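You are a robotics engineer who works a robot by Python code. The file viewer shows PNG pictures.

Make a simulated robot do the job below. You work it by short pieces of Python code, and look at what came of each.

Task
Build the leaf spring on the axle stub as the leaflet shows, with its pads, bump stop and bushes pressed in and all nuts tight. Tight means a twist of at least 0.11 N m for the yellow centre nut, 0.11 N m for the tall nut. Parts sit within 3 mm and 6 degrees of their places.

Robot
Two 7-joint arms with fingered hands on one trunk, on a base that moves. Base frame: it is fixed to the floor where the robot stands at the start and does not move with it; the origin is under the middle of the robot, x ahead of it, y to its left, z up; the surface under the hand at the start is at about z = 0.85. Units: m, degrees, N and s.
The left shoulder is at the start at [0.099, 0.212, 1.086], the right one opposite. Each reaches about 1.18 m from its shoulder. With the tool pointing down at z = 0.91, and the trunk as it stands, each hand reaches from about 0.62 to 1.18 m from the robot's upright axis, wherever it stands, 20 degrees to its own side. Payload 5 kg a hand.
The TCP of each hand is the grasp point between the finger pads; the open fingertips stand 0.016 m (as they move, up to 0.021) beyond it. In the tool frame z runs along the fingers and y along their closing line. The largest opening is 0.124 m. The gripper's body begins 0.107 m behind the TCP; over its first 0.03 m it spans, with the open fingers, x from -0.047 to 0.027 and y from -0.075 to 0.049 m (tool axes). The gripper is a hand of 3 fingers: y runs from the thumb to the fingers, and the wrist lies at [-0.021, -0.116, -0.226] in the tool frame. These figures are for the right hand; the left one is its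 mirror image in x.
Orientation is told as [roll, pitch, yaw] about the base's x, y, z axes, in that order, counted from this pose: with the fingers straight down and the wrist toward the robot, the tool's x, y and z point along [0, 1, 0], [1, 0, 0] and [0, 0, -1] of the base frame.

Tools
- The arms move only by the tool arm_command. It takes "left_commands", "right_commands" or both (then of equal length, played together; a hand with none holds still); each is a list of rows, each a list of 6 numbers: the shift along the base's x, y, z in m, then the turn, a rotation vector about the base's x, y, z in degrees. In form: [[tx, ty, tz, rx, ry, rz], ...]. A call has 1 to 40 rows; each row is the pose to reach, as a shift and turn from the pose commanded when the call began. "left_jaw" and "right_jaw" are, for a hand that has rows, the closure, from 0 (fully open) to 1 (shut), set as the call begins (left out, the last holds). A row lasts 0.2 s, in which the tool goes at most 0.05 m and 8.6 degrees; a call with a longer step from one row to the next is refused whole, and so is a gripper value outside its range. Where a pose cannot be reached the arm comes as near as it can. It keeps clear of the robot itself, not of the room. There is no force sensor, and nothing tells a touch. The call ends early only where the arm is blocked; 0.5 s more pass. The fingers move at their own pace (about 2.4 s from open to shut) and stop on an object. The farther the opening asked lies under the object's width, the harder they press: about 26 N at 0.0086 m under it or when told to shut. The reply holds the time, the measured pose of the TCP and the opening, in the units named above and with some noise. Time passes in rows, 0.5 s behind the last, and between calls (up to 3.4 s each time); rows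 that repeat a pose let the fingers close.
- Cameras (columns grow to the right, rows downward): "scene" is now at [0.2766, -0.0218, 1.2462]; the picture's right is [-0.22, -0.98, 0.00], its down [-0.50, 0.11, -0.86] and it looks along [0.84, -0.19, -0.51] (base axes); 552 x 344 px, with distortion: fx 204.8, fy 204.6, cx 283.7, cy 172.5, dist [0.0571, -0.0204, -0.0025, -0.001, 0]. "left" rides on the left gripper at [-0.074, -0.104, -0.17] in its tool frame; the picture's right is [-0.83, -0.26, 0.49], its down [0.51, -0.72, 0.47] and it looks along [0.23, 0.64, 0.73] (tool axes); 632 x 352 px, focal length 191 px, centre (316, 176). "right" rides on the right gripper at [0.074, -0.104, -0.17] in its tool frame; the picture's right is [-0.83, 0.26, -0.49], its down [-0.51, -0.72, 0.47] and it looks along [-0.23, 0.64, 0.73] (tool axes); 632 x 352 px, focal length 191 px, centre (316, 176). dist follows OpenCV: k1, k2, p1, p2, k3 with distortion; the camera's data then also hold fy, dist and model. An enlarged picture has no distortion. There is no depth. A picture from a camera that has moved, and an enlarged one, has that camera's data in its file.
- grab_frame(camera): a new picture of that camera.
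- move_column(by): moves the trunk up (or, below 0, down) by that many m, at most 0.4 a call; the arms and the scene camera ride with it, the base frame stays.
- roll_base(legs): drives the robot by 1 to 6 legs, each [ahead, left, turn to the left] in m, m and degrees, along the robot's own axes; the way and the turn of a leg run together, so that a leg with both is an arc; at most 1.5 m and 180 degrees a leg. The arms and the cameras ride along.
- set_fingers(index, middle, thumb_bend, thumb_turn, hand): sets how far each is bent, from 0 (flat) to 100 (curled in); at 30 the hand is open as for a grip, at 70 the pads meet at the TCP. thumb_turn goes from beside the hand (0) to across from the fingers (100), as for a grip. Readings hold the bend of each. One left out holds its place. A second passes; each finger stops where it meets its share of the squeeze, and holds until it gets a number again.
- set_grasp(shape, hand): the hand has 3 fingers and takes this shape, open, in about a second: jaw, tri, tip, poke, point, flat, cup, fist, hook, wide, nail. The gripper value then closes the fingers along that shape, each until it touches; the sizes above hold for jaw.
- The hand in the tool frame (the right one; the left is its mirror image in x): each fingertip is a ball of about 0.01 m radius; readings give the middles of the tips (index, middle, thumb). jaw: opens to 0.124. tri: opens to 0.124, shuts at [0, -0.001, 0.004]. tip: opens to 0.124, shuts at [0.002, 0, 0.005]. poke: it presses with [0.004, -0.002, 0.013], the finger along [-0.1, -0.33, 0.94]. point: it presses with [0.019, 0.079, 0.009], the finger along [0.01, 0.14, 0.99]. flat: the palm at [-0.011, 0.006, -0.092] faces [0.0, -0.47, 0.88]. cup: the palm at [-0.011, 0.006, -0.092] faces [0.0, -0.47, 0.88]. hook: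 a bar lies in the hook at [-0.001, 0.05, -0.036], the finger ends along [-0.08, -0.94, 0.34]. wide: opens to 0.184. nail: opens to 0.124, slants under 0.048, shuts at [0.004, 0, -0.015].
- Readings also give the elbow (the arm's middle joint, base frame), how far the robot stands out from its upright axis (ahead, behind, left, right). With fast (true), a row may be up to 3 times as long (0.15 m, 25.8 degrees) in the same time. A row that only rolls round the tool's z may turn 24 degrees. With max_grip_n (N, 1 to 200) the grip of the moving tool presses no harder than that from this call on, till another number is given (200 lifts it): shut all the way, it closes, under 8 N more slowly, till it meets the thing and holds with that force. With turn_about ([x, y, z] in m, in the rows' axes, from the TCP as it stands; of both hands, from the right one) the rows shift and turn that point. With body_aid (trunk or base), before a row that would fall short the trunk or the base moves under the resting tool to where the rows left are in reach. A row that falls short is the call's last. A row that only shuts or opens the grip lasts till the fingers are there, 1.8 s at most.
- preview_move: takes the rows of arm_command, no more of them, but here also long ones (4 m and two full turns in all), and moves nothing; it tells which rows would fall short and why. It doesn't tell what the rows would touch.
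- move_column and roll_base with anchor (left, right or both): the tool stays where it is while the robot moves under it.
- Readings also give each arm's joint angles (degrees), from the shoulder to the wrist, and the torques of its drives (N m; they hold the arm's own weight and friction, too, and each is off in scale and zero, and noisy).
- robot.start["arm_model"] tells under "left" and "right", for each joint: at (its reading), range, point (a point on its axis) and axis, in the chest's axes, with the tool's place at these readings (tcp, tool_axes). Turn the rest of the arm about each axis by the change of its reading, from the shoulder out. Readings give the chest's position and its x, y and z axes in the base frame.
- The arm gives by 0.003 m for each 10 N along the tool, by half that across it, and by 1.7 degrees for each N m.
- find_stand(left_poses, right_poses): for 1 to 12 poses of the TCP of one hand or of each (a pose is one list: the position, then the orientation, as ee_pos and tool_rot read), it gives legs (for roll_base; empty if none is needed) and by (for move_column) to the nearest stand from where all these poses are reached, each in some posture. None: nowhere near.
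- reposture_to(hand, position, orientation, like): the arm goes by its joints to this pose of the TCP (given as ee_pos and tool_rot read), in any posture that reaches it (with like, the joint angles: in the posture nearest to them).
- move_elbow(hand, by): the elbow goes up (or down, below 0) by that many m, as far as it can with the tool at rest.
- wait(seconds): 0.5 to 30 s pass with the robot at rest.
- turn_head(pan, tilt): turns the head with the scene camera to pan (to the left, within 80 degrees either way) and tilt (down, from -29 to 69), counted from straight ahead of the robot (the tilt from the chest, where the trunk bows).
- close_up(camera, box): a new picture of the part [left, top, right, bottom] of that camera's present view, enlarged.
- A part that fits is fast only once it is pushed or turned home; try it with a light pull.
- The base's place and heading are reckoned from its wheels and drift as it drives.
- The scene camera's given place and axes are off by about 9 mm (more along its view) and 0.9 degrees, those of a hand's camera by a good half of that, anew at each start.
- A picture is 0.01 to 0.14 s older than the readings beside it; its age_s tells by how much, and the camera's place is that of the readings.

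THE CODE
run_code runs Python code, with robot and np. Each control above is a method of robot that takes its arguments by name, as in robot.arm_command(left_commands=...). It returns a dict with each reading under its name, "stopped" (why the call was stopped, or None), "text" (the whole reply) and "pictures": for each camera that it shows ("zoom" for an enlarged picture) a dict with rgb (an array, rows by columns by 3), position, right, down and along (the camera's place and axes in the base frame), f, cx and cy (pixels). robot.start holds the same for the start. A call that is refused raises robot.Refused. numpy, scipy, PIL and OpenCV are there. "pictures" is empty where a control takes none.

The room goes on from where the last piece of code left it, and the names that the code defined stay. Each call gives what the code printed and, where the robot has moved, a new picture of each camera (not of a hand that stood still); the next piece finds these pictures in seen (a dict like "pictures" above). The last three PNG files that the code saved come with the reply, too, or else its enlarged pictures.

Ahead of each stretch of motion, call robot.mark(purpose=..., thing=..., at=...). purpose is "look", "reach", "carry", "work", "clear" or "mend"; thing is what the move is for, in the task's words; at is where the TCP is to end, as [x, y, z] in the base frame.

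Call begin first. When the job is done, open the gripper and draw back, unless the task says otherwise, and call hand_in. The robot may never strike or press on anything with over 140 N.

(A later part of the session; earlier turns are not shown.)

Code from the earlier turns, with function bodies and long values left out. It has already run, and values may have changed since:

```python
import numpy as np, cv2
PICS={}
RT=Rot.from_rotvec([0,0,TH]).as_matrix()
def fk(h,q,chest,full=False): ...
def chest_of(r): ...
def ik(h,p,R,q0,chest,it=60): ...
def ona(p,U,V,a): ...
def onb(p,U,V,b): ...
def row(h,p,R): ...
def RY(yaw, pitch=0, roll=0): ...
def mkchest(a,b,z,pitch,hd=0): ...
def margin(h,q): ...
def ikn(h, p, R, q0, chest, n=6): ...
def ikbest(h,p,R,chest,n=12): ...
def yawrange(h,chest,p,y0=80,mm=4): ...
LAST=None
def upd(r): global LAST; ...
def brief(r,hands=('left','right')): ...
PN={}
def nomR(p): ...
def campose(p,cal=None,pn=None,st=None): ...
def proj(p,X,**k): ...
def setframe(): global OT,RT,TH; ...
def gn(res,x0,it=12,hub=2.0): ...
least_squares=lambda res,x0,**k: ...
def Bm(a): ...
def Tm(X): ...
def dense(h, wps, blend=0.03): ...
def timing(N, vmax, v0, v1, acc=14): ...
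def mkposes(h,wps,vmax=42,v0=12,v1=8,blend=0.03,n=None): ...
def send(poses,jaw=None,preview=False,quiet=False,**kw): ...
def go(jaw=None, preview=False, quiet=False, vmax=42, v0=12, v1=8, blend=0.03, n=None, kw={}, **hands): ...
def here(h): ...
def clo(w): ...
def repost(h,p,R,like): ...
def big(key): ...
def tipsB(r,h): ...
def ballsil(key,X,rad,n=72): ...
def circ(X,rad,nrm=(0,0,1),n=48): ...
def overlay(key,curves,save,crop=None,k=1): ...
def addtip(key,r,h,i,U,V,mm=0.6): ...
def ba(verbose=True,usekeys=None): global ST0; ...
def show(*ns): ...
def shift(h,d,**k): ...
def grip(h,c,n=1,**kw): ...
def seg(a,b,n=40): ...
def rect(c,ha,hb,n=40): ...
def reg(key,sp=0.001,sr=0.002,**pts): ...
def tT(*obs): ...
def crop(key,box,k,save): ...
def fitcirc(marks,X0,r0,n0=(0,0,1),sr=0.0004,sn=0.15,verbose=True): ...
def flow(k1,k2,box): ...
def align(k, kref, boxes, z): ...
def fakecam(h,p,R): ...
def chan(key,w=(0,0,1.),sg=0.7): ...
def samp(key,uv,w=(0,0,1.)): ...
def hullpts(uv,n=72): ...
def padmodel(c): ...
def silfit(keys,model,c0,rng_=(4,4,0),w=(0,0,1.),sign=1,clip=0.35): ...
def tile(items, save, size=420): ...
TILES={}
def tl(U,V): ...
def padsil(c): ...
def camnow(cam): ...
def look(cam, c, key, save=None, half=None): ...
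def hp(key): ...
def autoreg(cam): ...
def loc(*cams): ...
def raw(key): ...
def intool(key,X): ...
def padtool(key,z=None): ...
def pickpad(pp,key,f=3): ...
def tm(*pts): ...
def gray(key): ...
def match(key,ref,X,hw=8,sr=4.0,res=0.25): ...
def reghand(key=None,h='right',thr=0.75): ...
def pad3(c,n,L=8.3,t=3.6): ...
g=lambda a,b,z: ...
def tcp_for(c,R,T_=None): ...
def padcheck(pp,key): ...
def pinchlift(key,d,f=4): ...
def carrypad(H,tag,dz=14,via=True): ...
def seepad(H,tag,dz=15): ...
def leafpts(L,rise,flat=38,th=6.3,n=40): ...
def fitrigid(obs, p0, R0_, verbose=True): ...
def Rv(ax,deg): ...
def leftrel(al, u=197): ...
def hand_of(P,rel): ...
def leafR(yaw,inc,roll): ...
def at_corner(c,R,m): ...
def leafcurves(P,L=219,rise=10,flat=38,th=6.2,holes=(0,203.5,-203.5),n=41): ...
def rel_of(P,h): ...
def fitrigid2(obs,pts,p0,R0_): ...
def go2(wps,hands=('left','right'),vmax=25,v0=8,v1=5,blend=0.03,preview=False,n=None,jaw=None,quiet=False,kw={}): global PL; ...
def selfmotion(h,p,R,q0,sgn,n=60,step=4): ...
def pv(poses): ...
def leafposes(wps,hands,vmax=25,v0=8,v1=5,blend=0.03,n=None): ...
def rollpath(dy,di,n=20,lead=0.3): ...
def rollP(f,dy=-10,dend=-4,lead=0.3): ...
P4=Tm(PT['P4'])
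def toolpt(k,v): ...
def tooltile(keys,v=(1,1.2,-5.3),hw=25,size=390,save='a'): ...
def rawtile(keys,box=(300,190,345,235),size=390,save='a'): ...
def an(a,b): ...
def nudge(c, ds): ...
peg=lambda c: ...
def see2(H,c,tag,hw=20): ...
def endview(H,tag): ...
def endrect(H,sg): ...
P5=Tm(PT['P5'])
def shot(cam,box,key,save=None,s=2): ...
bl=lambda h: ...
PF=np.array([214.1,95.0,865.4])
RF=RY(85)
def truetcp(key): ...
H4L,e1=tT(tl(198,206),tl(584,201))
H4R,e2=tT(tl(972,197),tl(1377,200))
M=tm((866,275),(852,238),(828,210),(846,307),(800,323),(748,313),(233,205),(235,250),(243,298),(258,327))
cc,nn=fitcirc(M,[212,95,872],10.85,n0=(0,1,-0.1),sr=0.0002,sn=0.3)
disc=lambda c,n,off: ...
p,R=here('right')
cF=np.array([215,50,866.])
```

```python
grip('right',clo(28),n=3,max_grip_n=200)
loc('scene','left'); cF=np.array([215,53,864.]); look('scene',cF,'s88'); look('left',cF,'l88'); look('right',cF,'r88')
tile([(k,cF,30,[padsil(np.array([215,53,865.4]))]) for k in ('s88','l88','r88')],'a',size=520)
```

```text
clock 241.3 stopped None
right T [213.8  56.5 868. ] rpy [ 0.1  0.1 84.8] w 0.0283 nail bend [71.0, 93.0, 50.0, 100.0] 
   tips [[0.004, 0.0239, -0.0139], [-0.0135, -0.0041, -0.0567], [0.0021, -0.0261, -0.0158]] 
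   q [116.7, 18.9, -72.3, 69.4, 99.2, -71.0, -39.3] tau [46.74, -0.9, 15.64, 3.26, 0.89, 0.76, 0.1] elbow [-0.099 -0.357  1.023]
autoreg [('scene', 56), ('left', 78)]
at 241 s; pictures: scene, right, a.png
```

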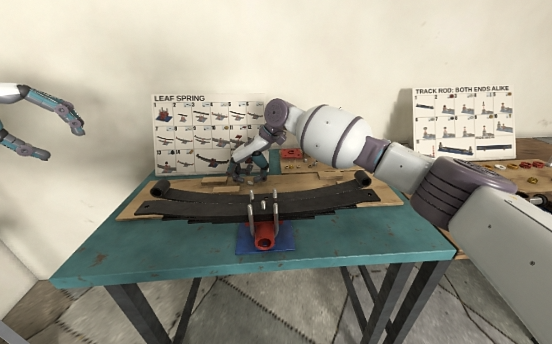

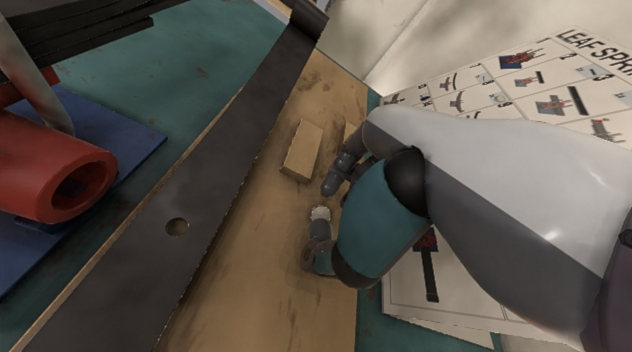

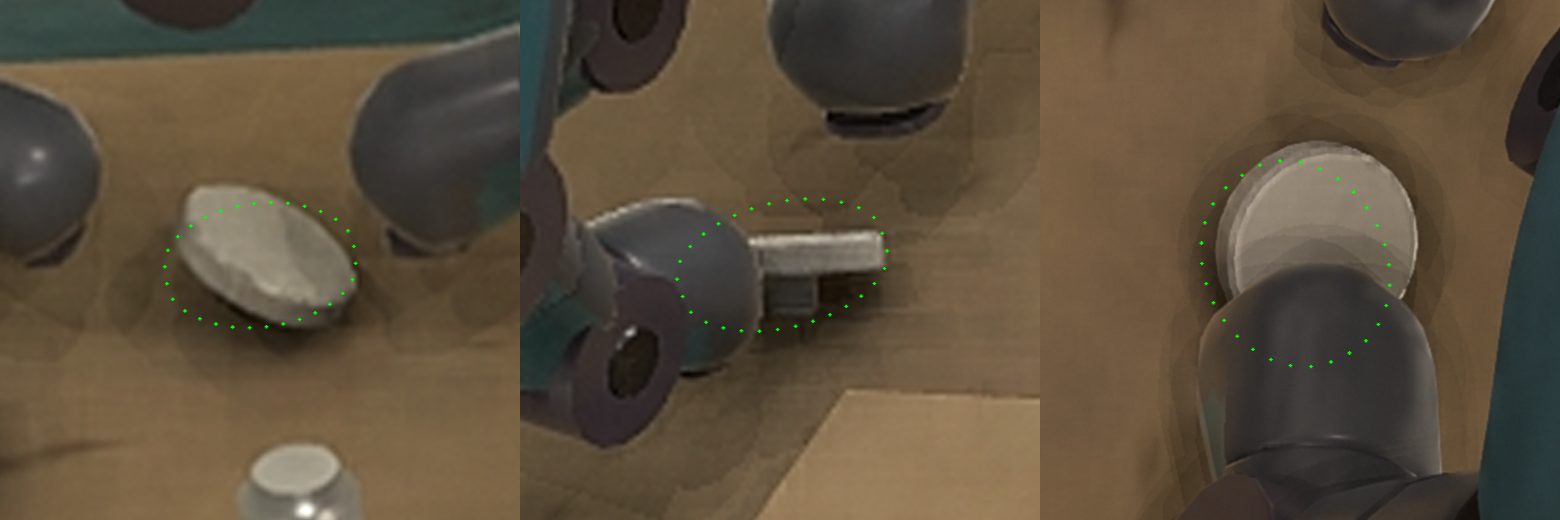

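```python
M=tm((190,197),(225,185),(275,192),(325,222),(355,270),(335,305),(300,303),(255,283),(210,245),(884,236),(820,233),(760,236))
cc,nn=fitcirc(M,[214,52,865],10.7,n0=(0,-0.54,0.84),sr=0.0002,sn=0.1)
hi=cc+10.85*(np.array([0,0,1])-nn[2]*nn)/np.hypot(nn[0],nn[1]); print('high edge',hi.round(1))
print('index nail',tT(tl(48,267),tl(700,374)),'thumb nail',tT(tl(415,256),tl(882,137)),here('right')[0])
tile([(k,cF,30,[disc(cc,nn,0),disc(cc,nn,-3.6)]) for k in ('s88','l88','r88')],'a',size=520)
```

```text
circle [215.8  51.2 865.8] r 10.8 normal [ 0.041 -0.539  0.841] max res mm 0.39
high edge [215.1  60.3 871.6]
index nail (array([213.4,  77.1, 865.6]), [0.1, 0.1]) thumb nail (array([209.7,  34.4, 867.6]), [0.55, 0.55]) [213.9352  54.9268 866.0099]
at 241 s; pictures: a.png
```

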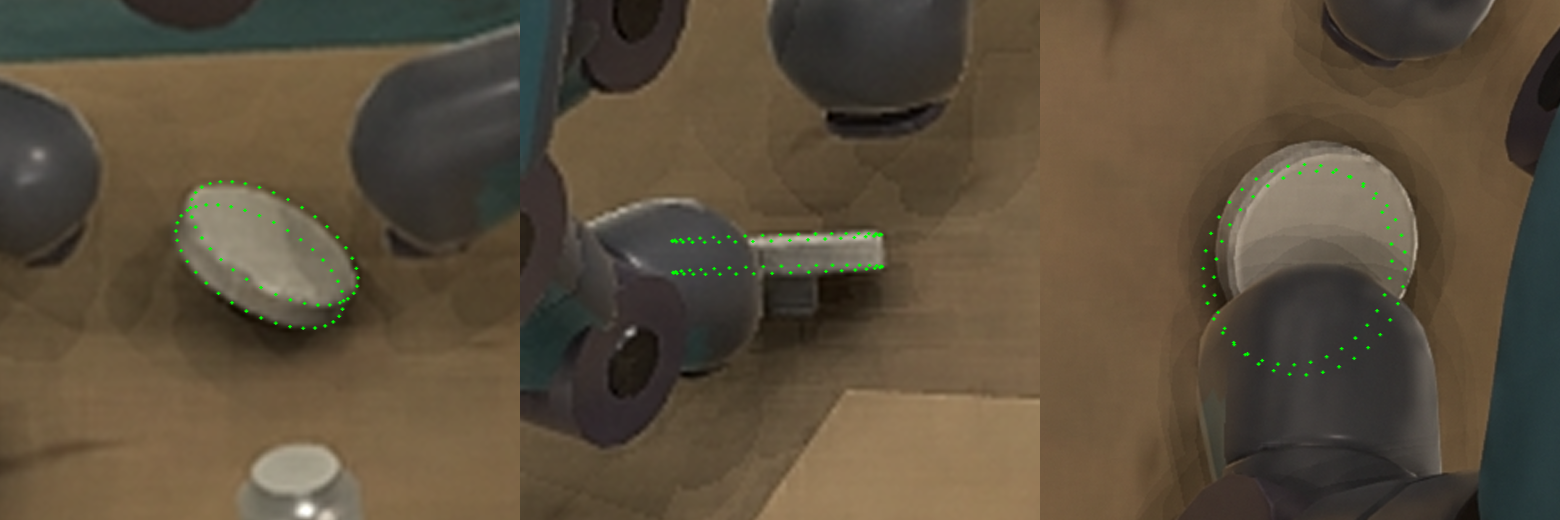

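```python
p,R=here('right')
W_=[[214,54,874],[214.5,48,875.5],[215.5,39,875.5],[215.5,38.5,873],[215.5,39.3,870.5],[215.5,40.5,868.3]]
send({'right':[(Bm(w),R) for w in W_]})
loc('scene','left'); cF=np.array([215,56,864.]); look('scene',cF,'s89'); look('left',cF,'l89'); look('right',cF,'r89')
tile([(k,cF,30,[padsil(np.array([215.5,56.3,865.4]))]) for k in ('s89','l89','r89')],'a',size=520)
```

```text
clock 242.9 stopped None
right T [216.3  40.4 868.2] rpy [ 0.1  0.1 84.8] w 0.0283 nail bend [71.0, 93.0, 50.0, 100.0] 
   tips [[0.004, 0.0239, -0.0139], [-0.0135, -0.0041, -0.0567], [0.0021, -0.0261, -0.0158]] 
   q [117.1, 20.1, -72.5, 69.7, 100.2, -71.3, -40.2] tau [46.59, -0.55, 15.91, 3.29, 0.92, 0.9, 0.12] elbow [-0.1   -0.369  1.022]
autoreg [('scene', 50), ('left', 80)]
at 243 s; pictures: scene, right, a.png
```

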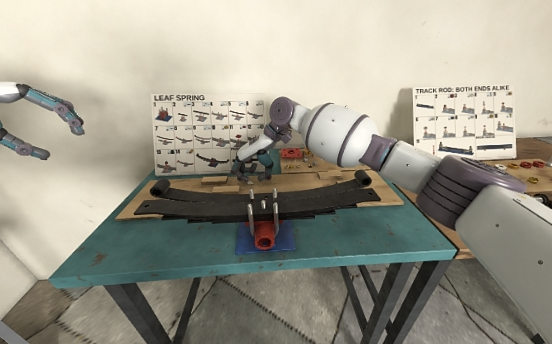

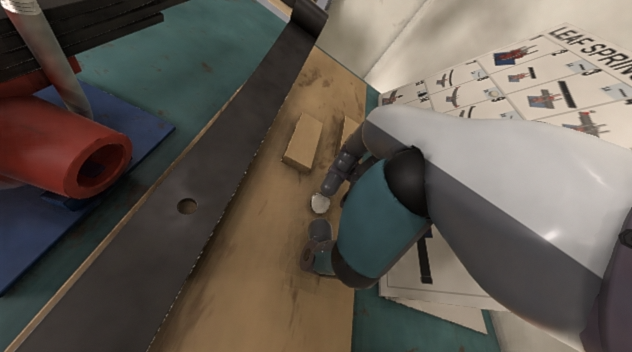

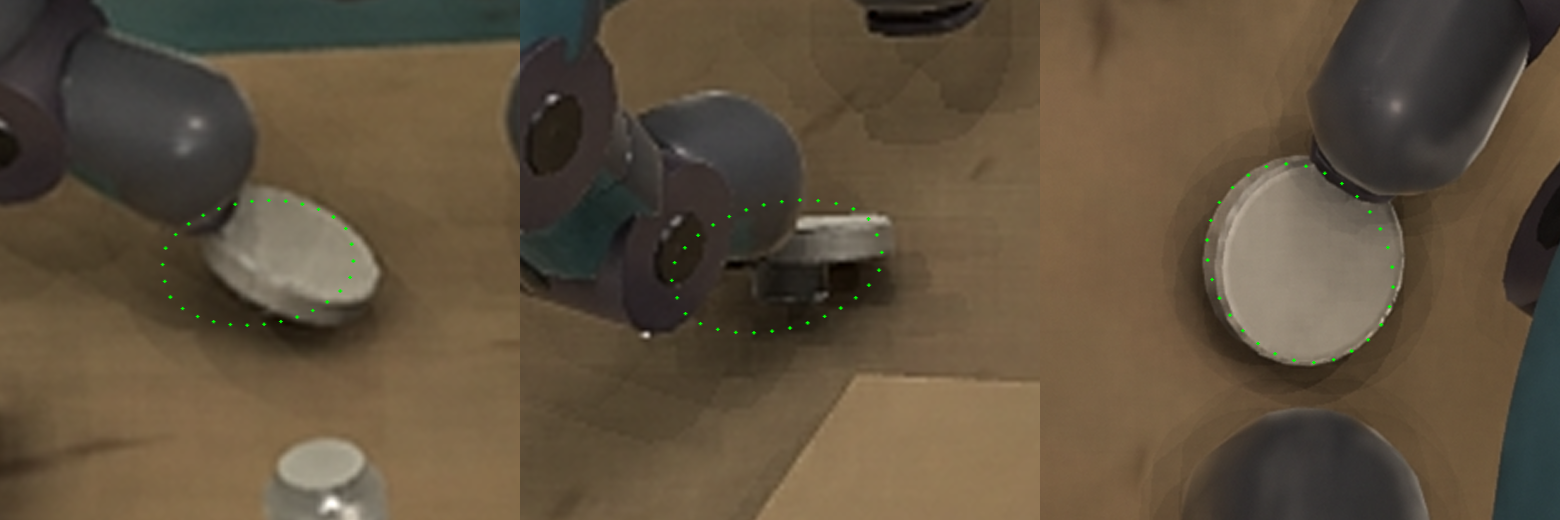

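```python
W_=[[215.5,40,874.5],[215.5,35.5,874.5],[215.5,35.0,871.5],[215.5,36.0,869.2],[215.5,38.0,867.2]]
send({'right':[(Bm(w),R) for w in W_]})
loc('scene','left'); look('scene',cF,'s90'); look('left',cF,'l90'); look('right',cF,'r90')
tile([(k,cF,30,[padsil(np.array([215.5,56.3,865.4]))]) for k in ('s90','l90','r90')],'a',size=520)
```

```text
clock 244.4 stopped None
right T [214.6  37.8 866.7] rpy [ 0.1  0.1 84.8] w 0.0283 nail bend [71.0, 93.0, 50.0, 100.0] 
   tips [[0.004, 0.0239, -0.0139], [-0.0135, -0.0041, -0.0567], [0.0021, -0.0261, -0.0158]] 
   q [116.8, 20.4, -72.2, 70.0, 99.9, -71.4, -40.2] tau [47.15, -0.47, 16.14, 2.84, 0.95, 0.65, 0.09] elbow [-0.104 -0.372  1.022]
autoreg [('scene', 50), ('left', 75)]
at 244 s; pictures: scene, a.png
```

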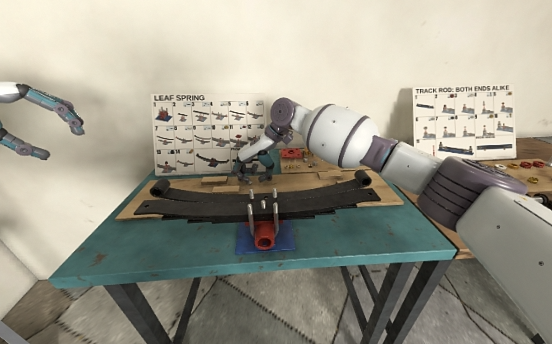

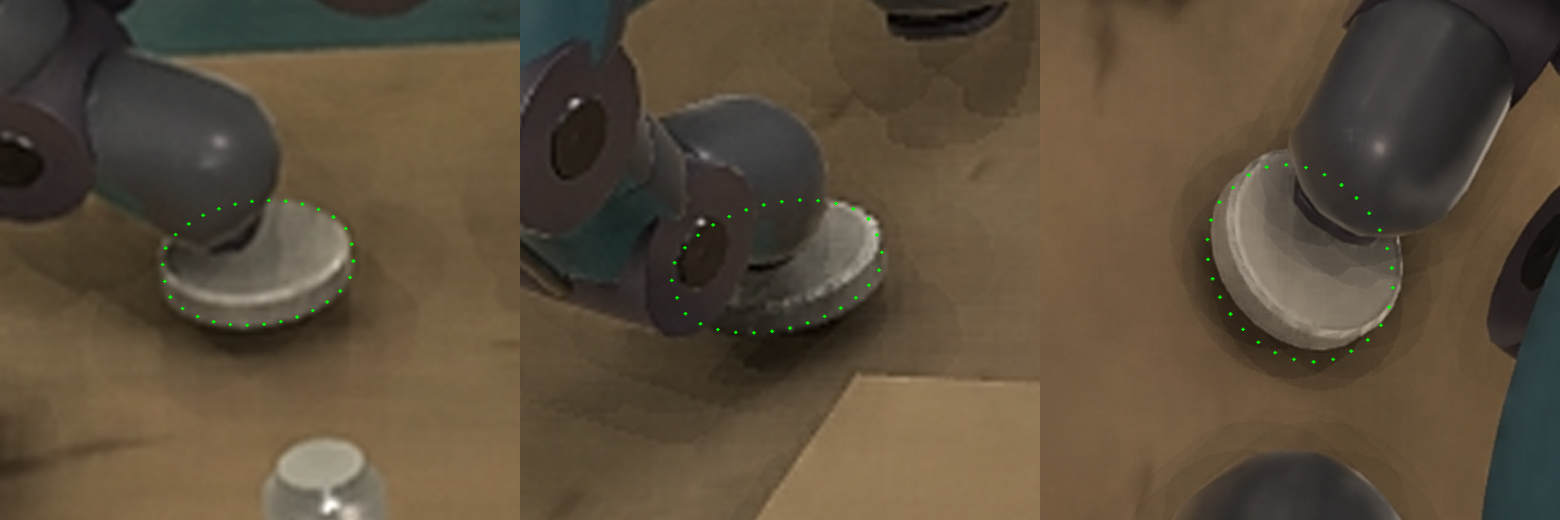

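```python
tile([(k,P4,25,[]) for k in ('s59','l59')],'a'); print('59 index',tT(tl(158,160),tl(462,281)))
tile([(k,P5,25,[]) for k in ('s66','l66')],'a'); print('66 index',tT(tl(155,151),tl(462,267)),'then lowered 1.1')
tile([(k,PF,30,[]) for k in ('s83','l83')],'a',size=600); print('83 index',tT(tl(95,347),tl(800,480)),'thumb',tT(tl(510,343),tl(1030,195)))
tile([('l59',P4,25,[]),('l66',P5,25,[]),('r60bl' if 'r60bl' in PICS else 'r60l',P4+[0,0,12],25,[]),('s83',PF,25,[])],'a',size=390)
```

```text
59 index (array([ 412.8, -261.2,  860.3]), [0.73, 0.73])
66 index (array([ 453. , -285.3,  862.3]), [0.6, 0.6]) then lowered 1.1
83 index (array([215.8, 116.4, 859.9]), [0.13, 0.13]) thumb (array([210.8,  73.9, 861.9]), [0.67, 0.67])
at 244 s; pictures: a.png
```

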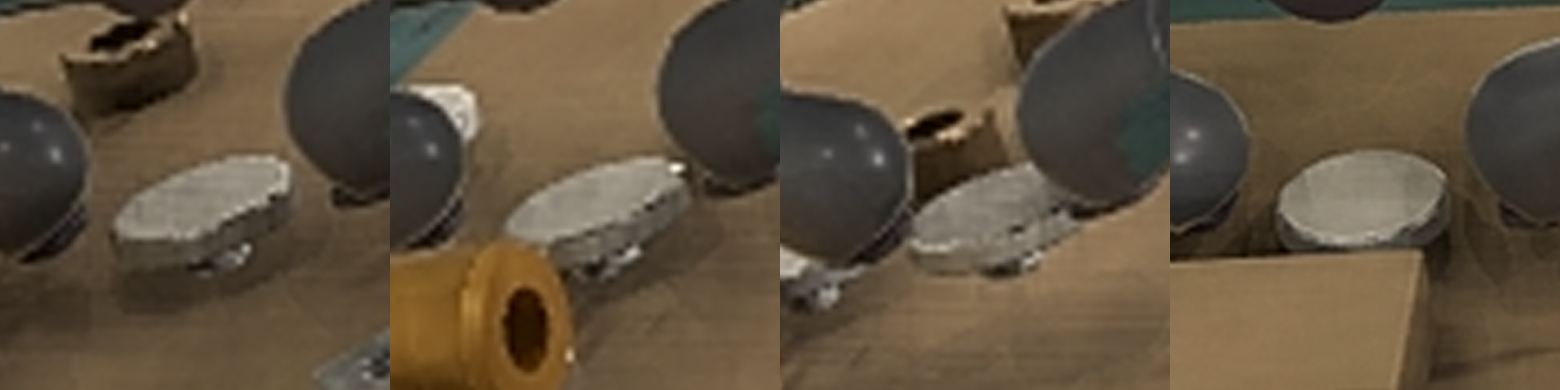

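```python
PF=np.array([215.4,56.4,865.4]); p,R=here('right')
robot.mark(purpose='reach',thing='pad',at=list(Bm([216,56,861.7])))
send({'right':[(Bm(w),R) for w in ([215.5,38.5,870.5],[215.8,47,871.5],[216,55.8,870.5],[216,56.0,868.5])]},{'right':clo(21)})
loc('scene','left'); look('scene',PF,'s91'); look('left',PF,'l91'); look('right',PF,'r91')
tile([(k,PF,25,[padsil(PF),np.array([Bm(PF+[0,s*10.85,z]) for s in (1,-1) for z in range(-3,12)])]) for k in ('s91','l91','r91')],'a',size=520)
```

```text
clock 245.7 stopped None
right T [214.4  54.7 867.7] rpy [ 0.1  0.1 84.8] w 0.0189 nail bend [72.0, 93.0, 50.0, 100.0] 
   tips [[0.0047, 0.0213, -0.0136], [-0.0135, -0.0041, -0.0567], [0.003, -0.0222, -0.0159]] 
   q [117.2, 18.9, -73.0, 69.1, 99.8, -70.7, -39.6] tau [46.18, -0.19, 15.46, 4.55, 0.78, 0.91, 0.05] elbow [-0.097 -0.36   1.026]
autoreg [('scene', 57), ('left', 80)]
at 246 s; pictures: scene, right, a.png
```

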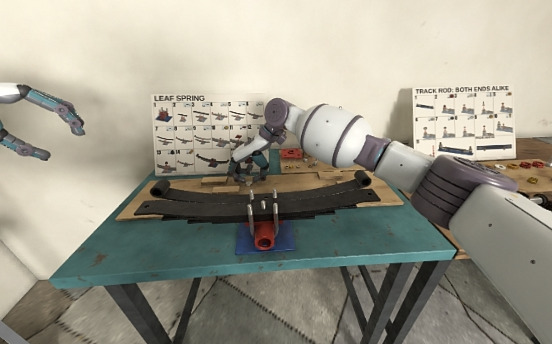

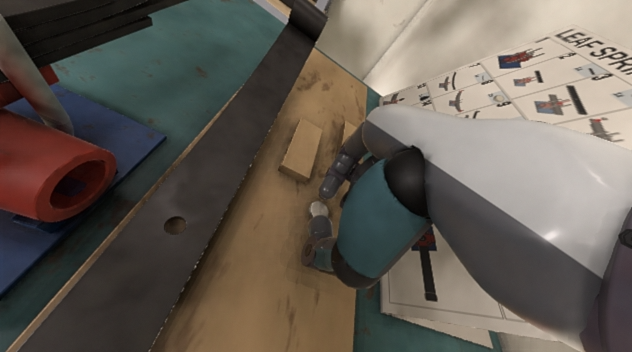

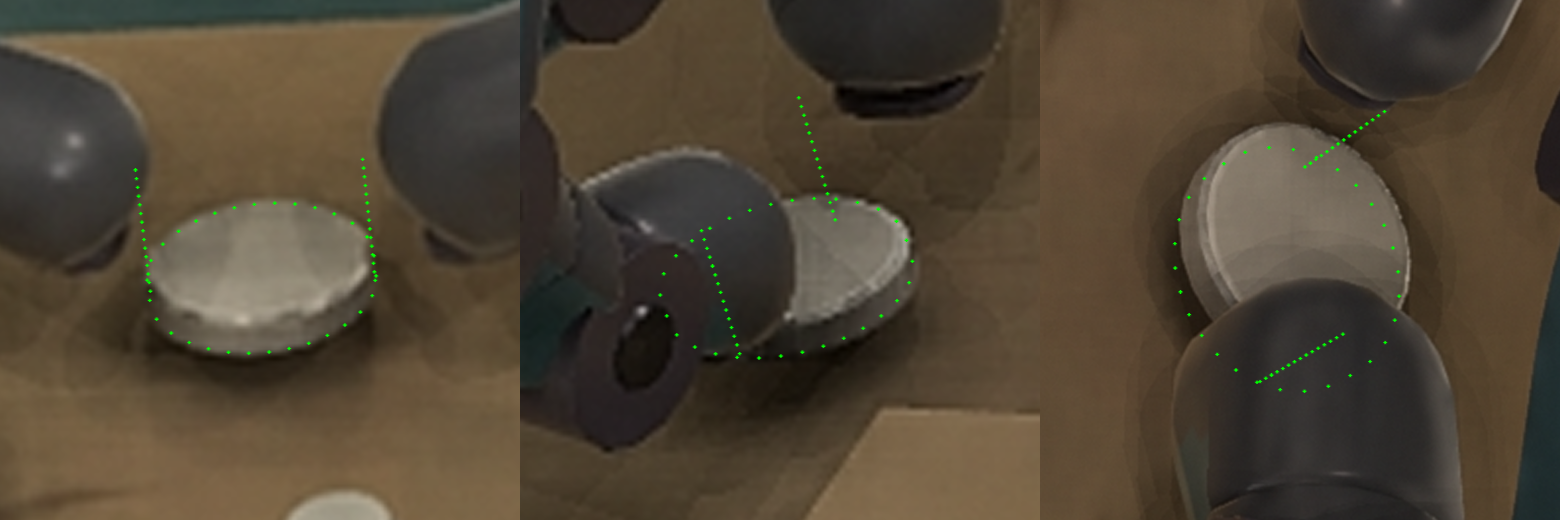

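```python
shift('right',[0.2,1.6,-6.3],n=2,quiet=True); brief(LAST,['right'])
loc('scene','left'); look('scene',PF,'s92'); look('left',PF,'l92'); look('right',PF,'r92')
tile([(k,PF,25,[padsil(PF),np.array([Bm(PF+[0,s*10.85,z]) for s in (1,-1) for z in (0,-3.6)])]) for k in ('s92','l92')],'a',size=600); tooltile(['r36','r37b','r92'],v=(0.5,0,-4.6),save='b')
```

```text
clock 246.4 stopped None
right T [215.3  56.6 861.8] rpy [ 0.1  0.1 84.8] w 0.0188 nail bend [72.0, 93.0, 50.0, 100.0] 
   tips [[0.0047, 0.0213, -0.0136], [-0.0135, -0.0041, -0.0567], [0.003, -0.0222, -0.0159]] 
   q [116.8, 18.6, -73.0, 68.7, 99.6, -70.5, -39.9] tau [46.35, -0.36, 15.51, 3.43, 0.68, 0.89, 0.07] elbow [-0.098 -0.355  1.02 ]
autoreg [('scene', 57), ('left', 74)]
at 246 s; pictures: scene, right, a.png, b.png
```

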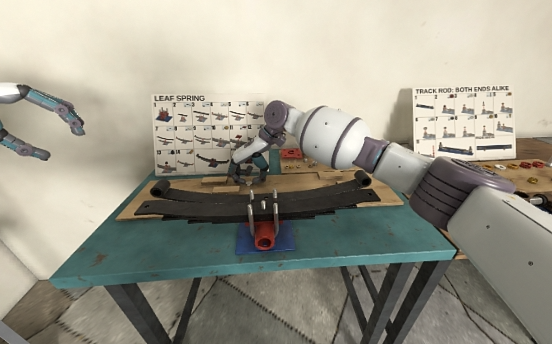

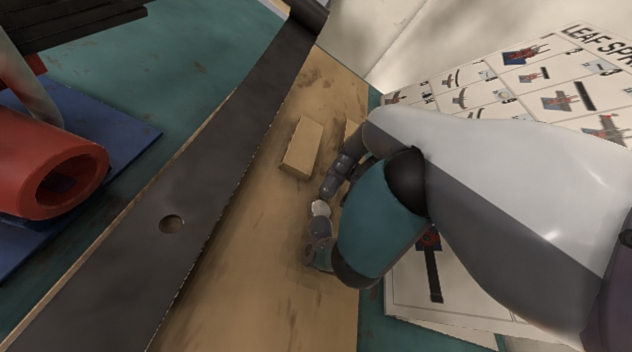

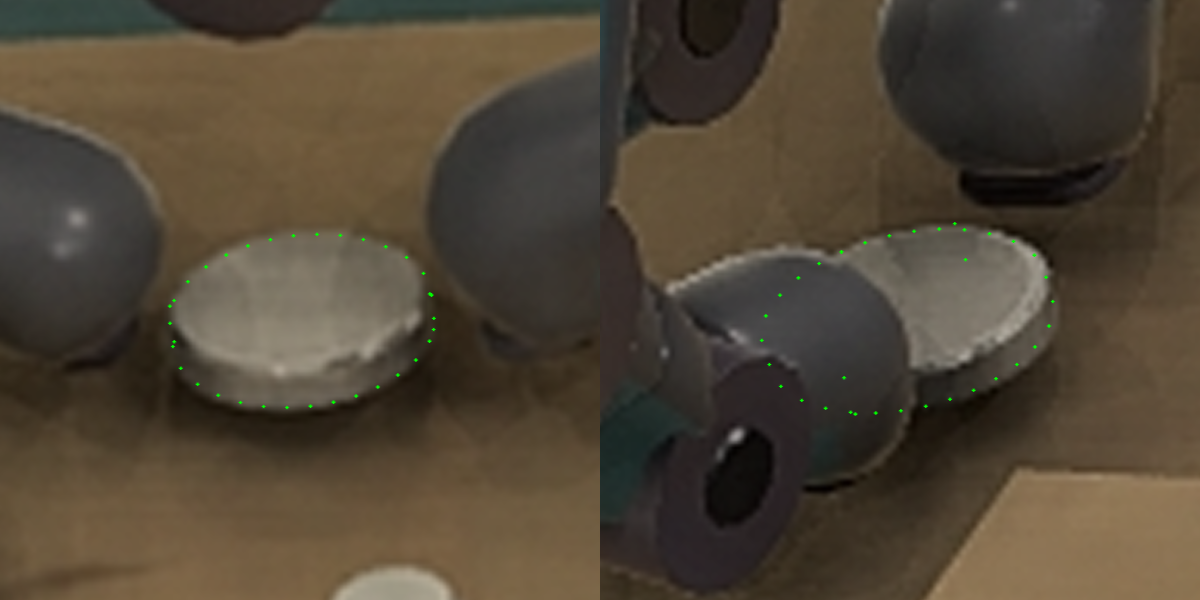

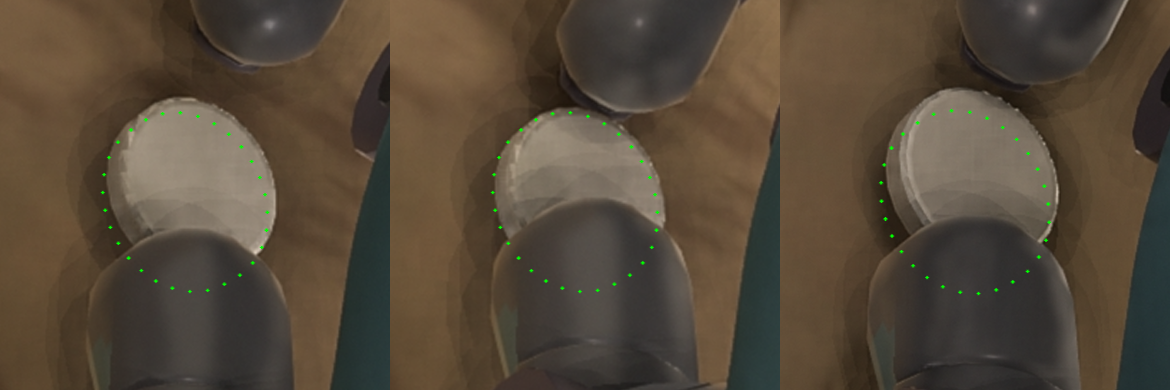

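```python
k,u,kk,size=TILES[2]; v0=np.array([0.5,0,-4.6])
J=np.array([proj(k,toolpt(k,v0+e),pn=np.zeros(6))-proj(k,toolpt(k,v0),pn=np.zeros(6)) for e in np.eye(3)]).T*kk; print(J.round(1))
for dy in (1.5,2.0,2.5):
    print(dy,np.linalg.solve(J[:,[0,2]],np.array([7,-22])-J[:,1]*dy).round(2))
```

```text
[[-6.9  2.1 -4.3]
 [-3.9 -7.1  2.7]]
1.5 [ 1.07 -2.64]
2.0 [ 0.72 -1.83]
2.5 [ 0.38 -1.02]
at 246 s; pictures: none, as the robot has not moved
```

```python
def padpx(key):
    # pad offset in the right camera from my reference hold, in mm of tool x,y (at the reference depth)
    shot('right',[285,170,365,250],key); x=PN.pop(PICS[key]['pose'],None)
    g=Tm(toolpt(key,(0.5,1,-4.6))); c,s=silfit([key],padmodel,g,(4,4,0)); e=intool(key,Bm(c))
    if x is not None: PN[PICS[key]['pose']]=x
    print(key,'pad in tool',e.round(2),s); return e
shift('right',[0.2,1.9,0.6],n=1,quiet=True); brief(LAST,['right']); e=padpx('r93')
loc('scene'); look('scene',PF,'s93')
tile([('s93',PF,25,[padsil(PF),np.array([Bm(PF+[0,s*10.85,z]) for s in (1,-1) for z in (0,-3.6)])])],'a',size=600); tooltile(['r36','r37b','r93'],v=(0.5,0,-4.6),save='b')
```

```text
clock 247.0 stopped None
right T [215.8  59.  863.4] rpy [ 0.1  0.1 84.8] w 0.0188 nail bend [72.0, 93.0, 50.0, 100.0] 
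   tips [[0.0047, 0.0213, -0.0136], [-0.0135, -0.0041, -0.0567], [0.003, -0.0222, -0.0159]] 
   q [116.9, 18.4, -72.9, 68.5, 99.6, -70.5, -39.8] tau [46.96, -0.54, 16.2, 3.11, 0.76, 0.65, 0.16] elbow [-0.096 -0.355  1.022]
r93 pad in tool [ 1.23  0.18 -4.6 ] 0.53
autoreg [('scene', 57)]
at 247 s; pictures: scene, a.png, b.png
```

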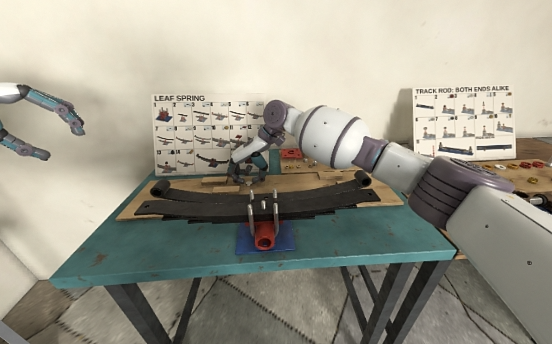

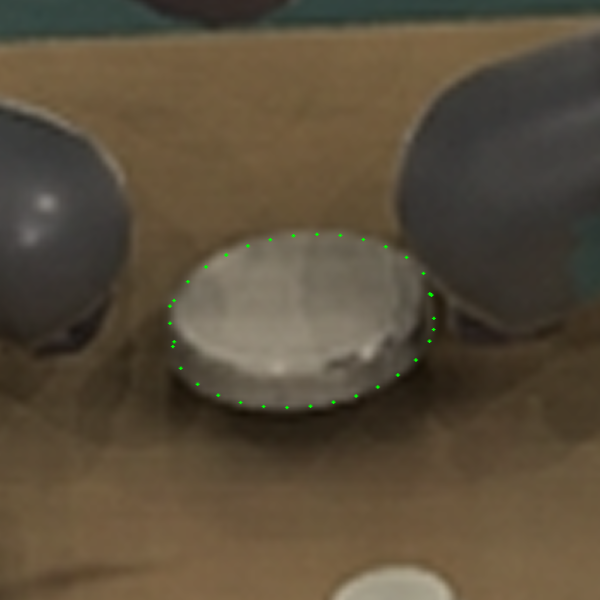

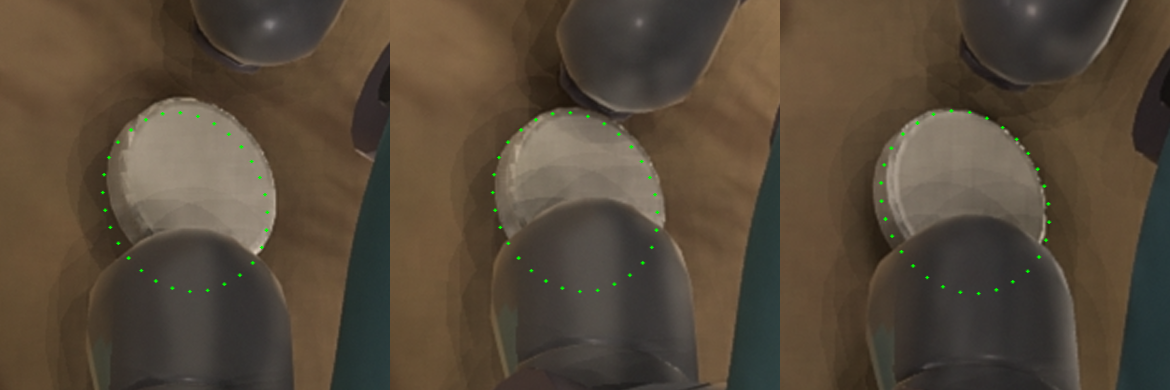

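```python
shift('right',[-0.3,-0.3,-0.3],quiet=True,jaw={'right':1.0},kw=dict(max_grip_n=4),n=6); e=padpx('r94'); print(LAST['right_gripper_width'])
if LAST['right_gripper_width']>0.0105:
    robot.mark(purpose='carry',thing='pad',at=list(Bm(H4L)))
    shift('right',[0,0,12],vmax=5,v0=3,v1=5,quiet=True); e=padpx('r95'); print(LAST['right_gripper_width'])
loc('scene'); p,R=here('right'); look('scene',p,'s95'); shot('right',[285,170,365,250],'r95')
tile([('s95',p+[0,0,4],25,[])],'a',size=500); tooltile(['r37b','r94','r95'],v=(0.5,0,-4.6),save='b')
```

```text
r94 pad in tool [ 0.45 -3.91 -4.59] 0.22
0.0014
autoreg [('scene', 54)]
at 249 s; pictures: scene, right, a.png, b.png
```

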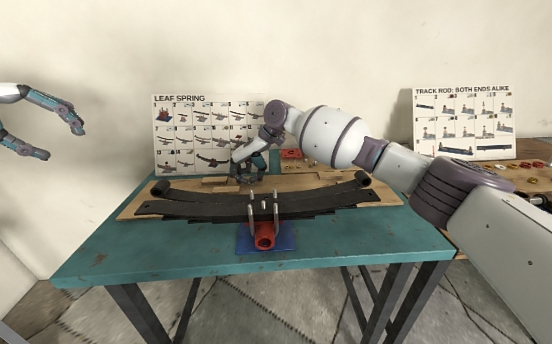

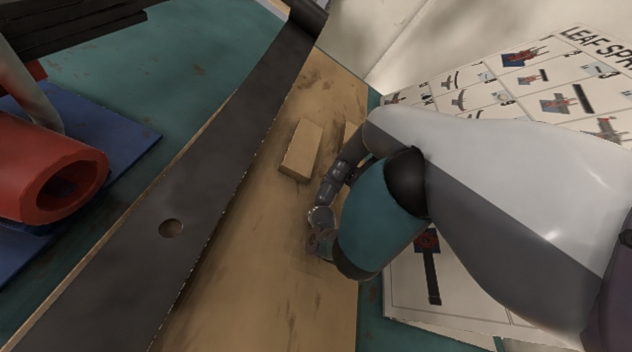

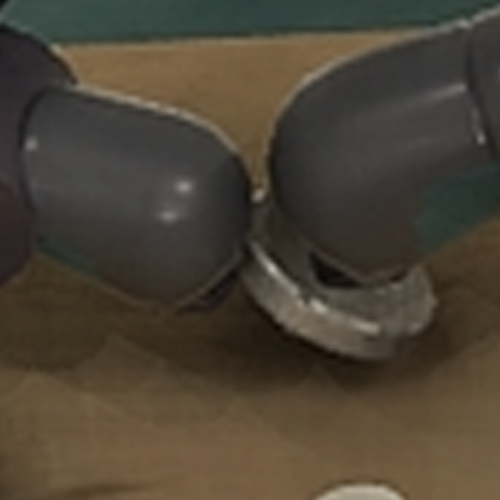

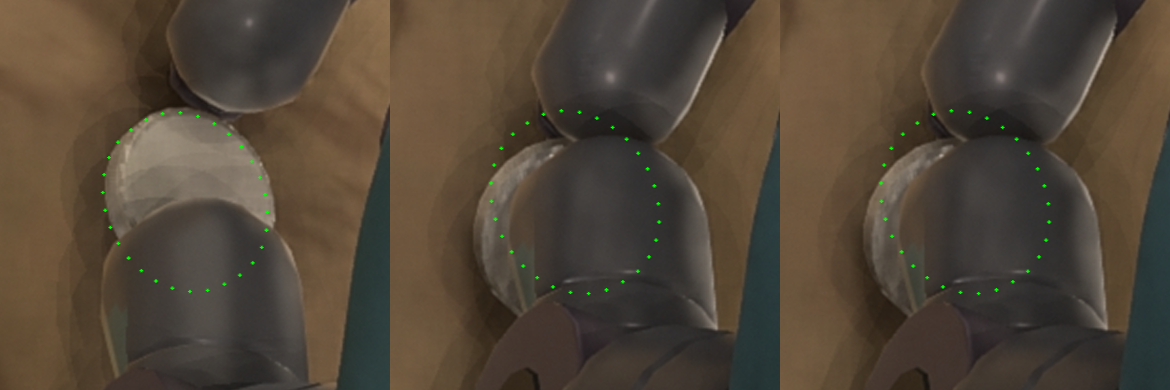

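```python
def hubguess(pad,R): return np.array(pad)+(R@[13,-50,-22])@RT
cases=[('59',P4,RY(0)),('66',P5,RY(0)),('83',np.array([214.1,95,865.4]),RF),('92',PF,RF)]
tile([('s'+n,hubguess(p,R),24,[]) for n,p,R in cases],'a',size=390); TA=dict(TILES)
tile([('l'+n,hubguess(p,R),24,[]) for n,p,R in cases],'b',size=390); TB=dict(TILES)
```

```text
at 249 s; pictures: a.png, b.png
```

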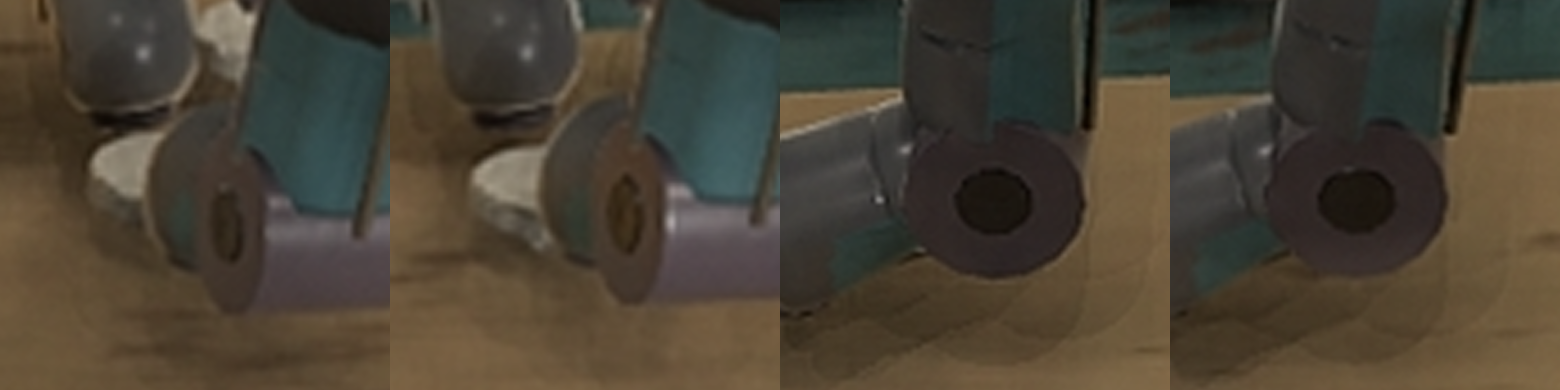

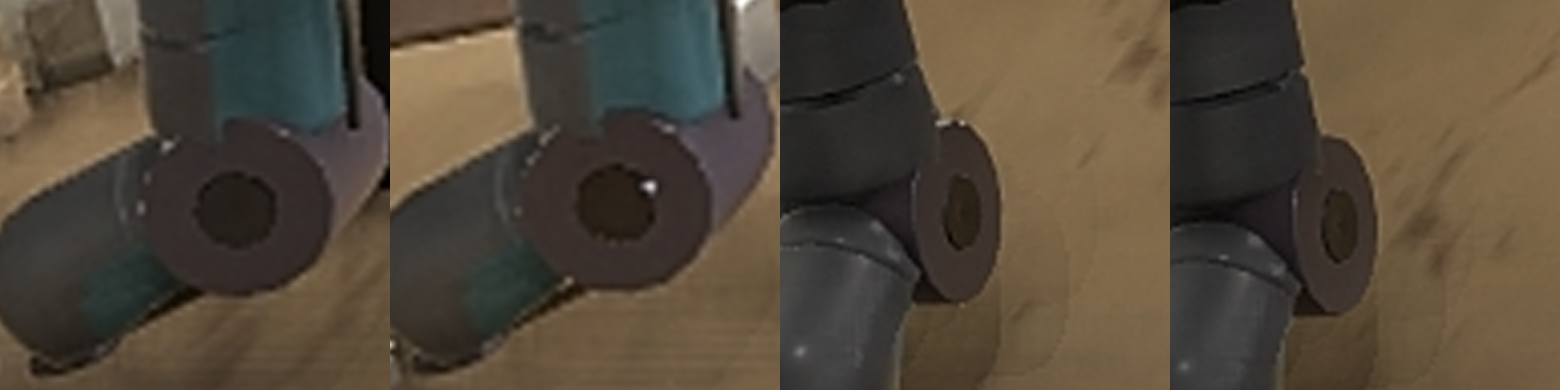

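```python
sa=[(227,226),(625,214),(994,202),(1357,202)]; la=[(236,208),(617,203),(961,212),(1340,226)]
for (n,p,R),s_,l_ in zip(cases,sa,la):
    TILES.update(TA); o1=tl(*s_); TILES.update(TB); o2=tl(*l_)
    X,e=tT(o1,o2); print(n,X,e,'rel. pad in tool axes',(R.T@RT@(X-p)).round(2))
```

```text
59 [ 338.  -251.9  883.8] [0.39, 0.39] rel. pad in tool axes [  9.42 -52.42 -18.46]
66 [ 380.3 -277.8  884.4] [0.55, 0.55] rel. pad in tool axes [  7.92 -50.5  -18.94]
83 [200.2  44.5 883.9] [0.18, 0.18] rel. pad in tool axes [  9.45 -51.52 -18.5 ]
92 [201.6   9.  883.9] [0.22, 0.22] rel. pad in tool axes [  9.62 -48.42 -18.5 ]
at 249 s; pictures: none, as the robot has not moved
```

```python
robot.mark(purpose='mend',thing='pad, tipped: stand it on its peg again',at=list(Bm([215.5,38,867])))
p,R=here('right')
send({'right':[(Bm(p),R)]*2+[(Bm(p+[0,0,4]),R),(Bm(p+[0,0,11]),R)]},{'right':clo(28)},max_grip_n=200)
loc('scene','left'); look('scene',cF,'s96'); look('left',cF,'l96'); look('right',cF,'r96')
tile([(k,cF,30,[disc(cc,nn,0),disc(cc,nn,-3.6)]) for k in ('s96','l96','r96')],'a',size=520); TA=dict(TILES)
tooltile(['r21','r32a','r32b','r32c'],v=(0.5,0,-4.6),save='b'); TILES.update(TA)
```

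```text
clock 251.4 stopped None
right T [217.4  60.1 874.8] rpy [ 0.1  0.1 84.8] w 0.0281 nail bend [71.0, 93.0, 50.0, 100.0] 
   tips [[0.0042, 0.025, -0.0138], [-0.013, -0.0042, -0.057], [0.0027, -0.0253, -0.0167]] 
   q [117.4, 18.2, -72.4, 68.2, 99.7, -71.3, -39.6] tau [46.45, 0.39, 15.28, 2.46, 0.87, 0.65, 0.06] elbow [-0.094 -0.353  1.026]
autoreg [('scene', 55), ('left', 77)]
at 251 s; pictures: scene, right, a.png, b.png
```

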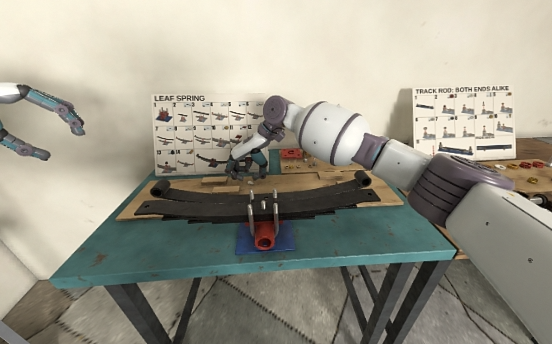

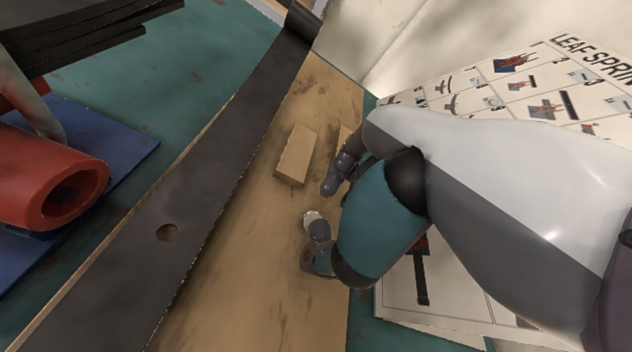

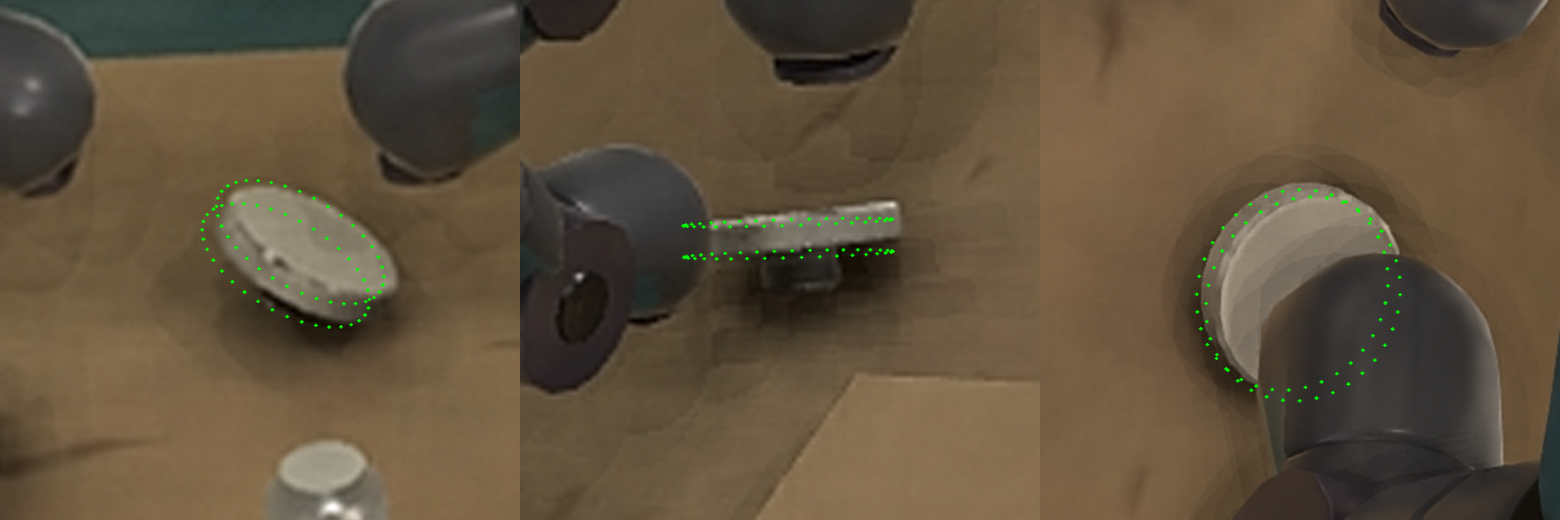

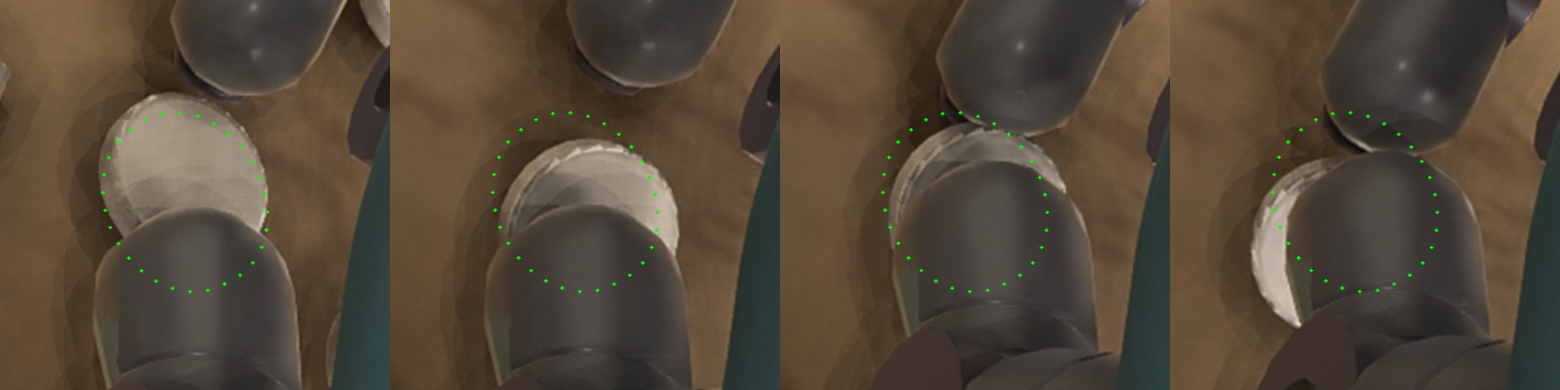

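```python
p,R=here('right')
W_=[[215.8,48,875.5],[215.8,35,875.5],[215.8,33.4,871.5],[215.8,34.4,869.2],[215.8,36.4,867.2],[215.8,36.6,867.2]]
send({'right':[(Bm(w),R) for w in W_]},quiet=True)
PF=np.array([215.8,54.8,865.4]); RF2=RY(85,-3.5)
loc('scene','left'); look('scene',PF,'s97'); look('left',PF,'l97')
tile([(k,PF,25,[padsil(PF)]) for k in ('s97','l97')],'a',size=520)
```

```text
autoreg [('scene', 58), ('left', 78)]
at 253 s; pictures: scene, right, a.png
```

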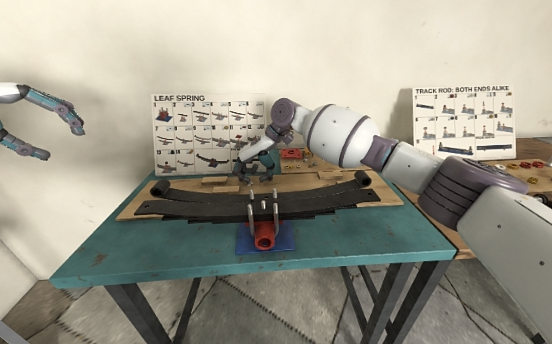

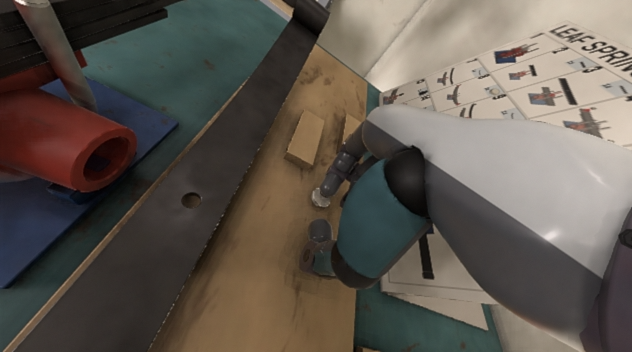

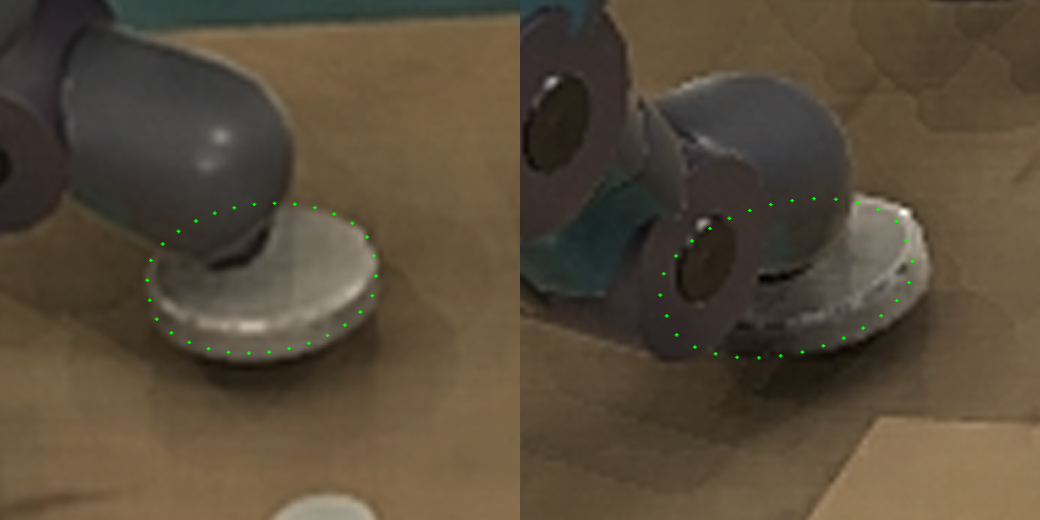

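```python
PF=nudge(PF,{0:(4,5),1:(18,-3)}); PF[2]=865.4; print(PF)
robot.mark(purpose='reach',thing='pad',at=list(Bm([215.5,56.4,861])))
t_=np.array([PF[0]+0.6,PF[1]+1.9,860.8])
send({'right':[(Bm([215.8,37,870.5]),RF),(Bm([215.6,46,872]),RY(85,-1.7)),(Bm(t_+[0,0,10.5]),RF2),(Bm(t_+[0,0,7]),RF2),(Bm(t_+[0,0,3]),RF2),(Bm(t_),RF2)]},{'right':clo(23)})
loc('scene','left'); look('scene',PF,'s98'); look('left',PF,'l98'); e=padpx('r98')
tile([(k,PF,25,[padsil(PF),np.array([Bm(PF+[0,s*10.85,z]) for s in (1,-1) for z in (0,-3.6)])]) for k in ('s98','l98')],'a',size=600); tooltile(['r36','r37b','r98'],v=(0.5,0,-4.6),save='b')
```

```text
nudge [-1.49 -0.48  0.2 ] res [-0.3  1.5 -0.9 -1.2]
[214.3055  54.3219 865.4   ]
clock 254.6 stopped None
right T [214.8  56.8 860.2] rpy [ 0.2 -3.2 84.8] w 0.0243 nail bend [72.0, 93.0, 50.0, 100.0] 
   tips [[0.0055, 0.0213, -0.0151], [-0.013, -0.0042, -0.057], [0.0034, -0.0231, -0.0156]] 
   q [115.1, 19.8, -71.1, 69.9, 100.4, -68.9, -40.9] tau [45.86, -0.55, 15.31, 2.93, 0.84, 0.87, 0.07] elbow [-0.101 -0.366  1.008]
autoreg [('scene', 56), ('left', 78)]
r98 pad in tool [-1.22  3.06 -4.49] 0.55
at 255 s; pictures: scene, right, a.png, b.png
```

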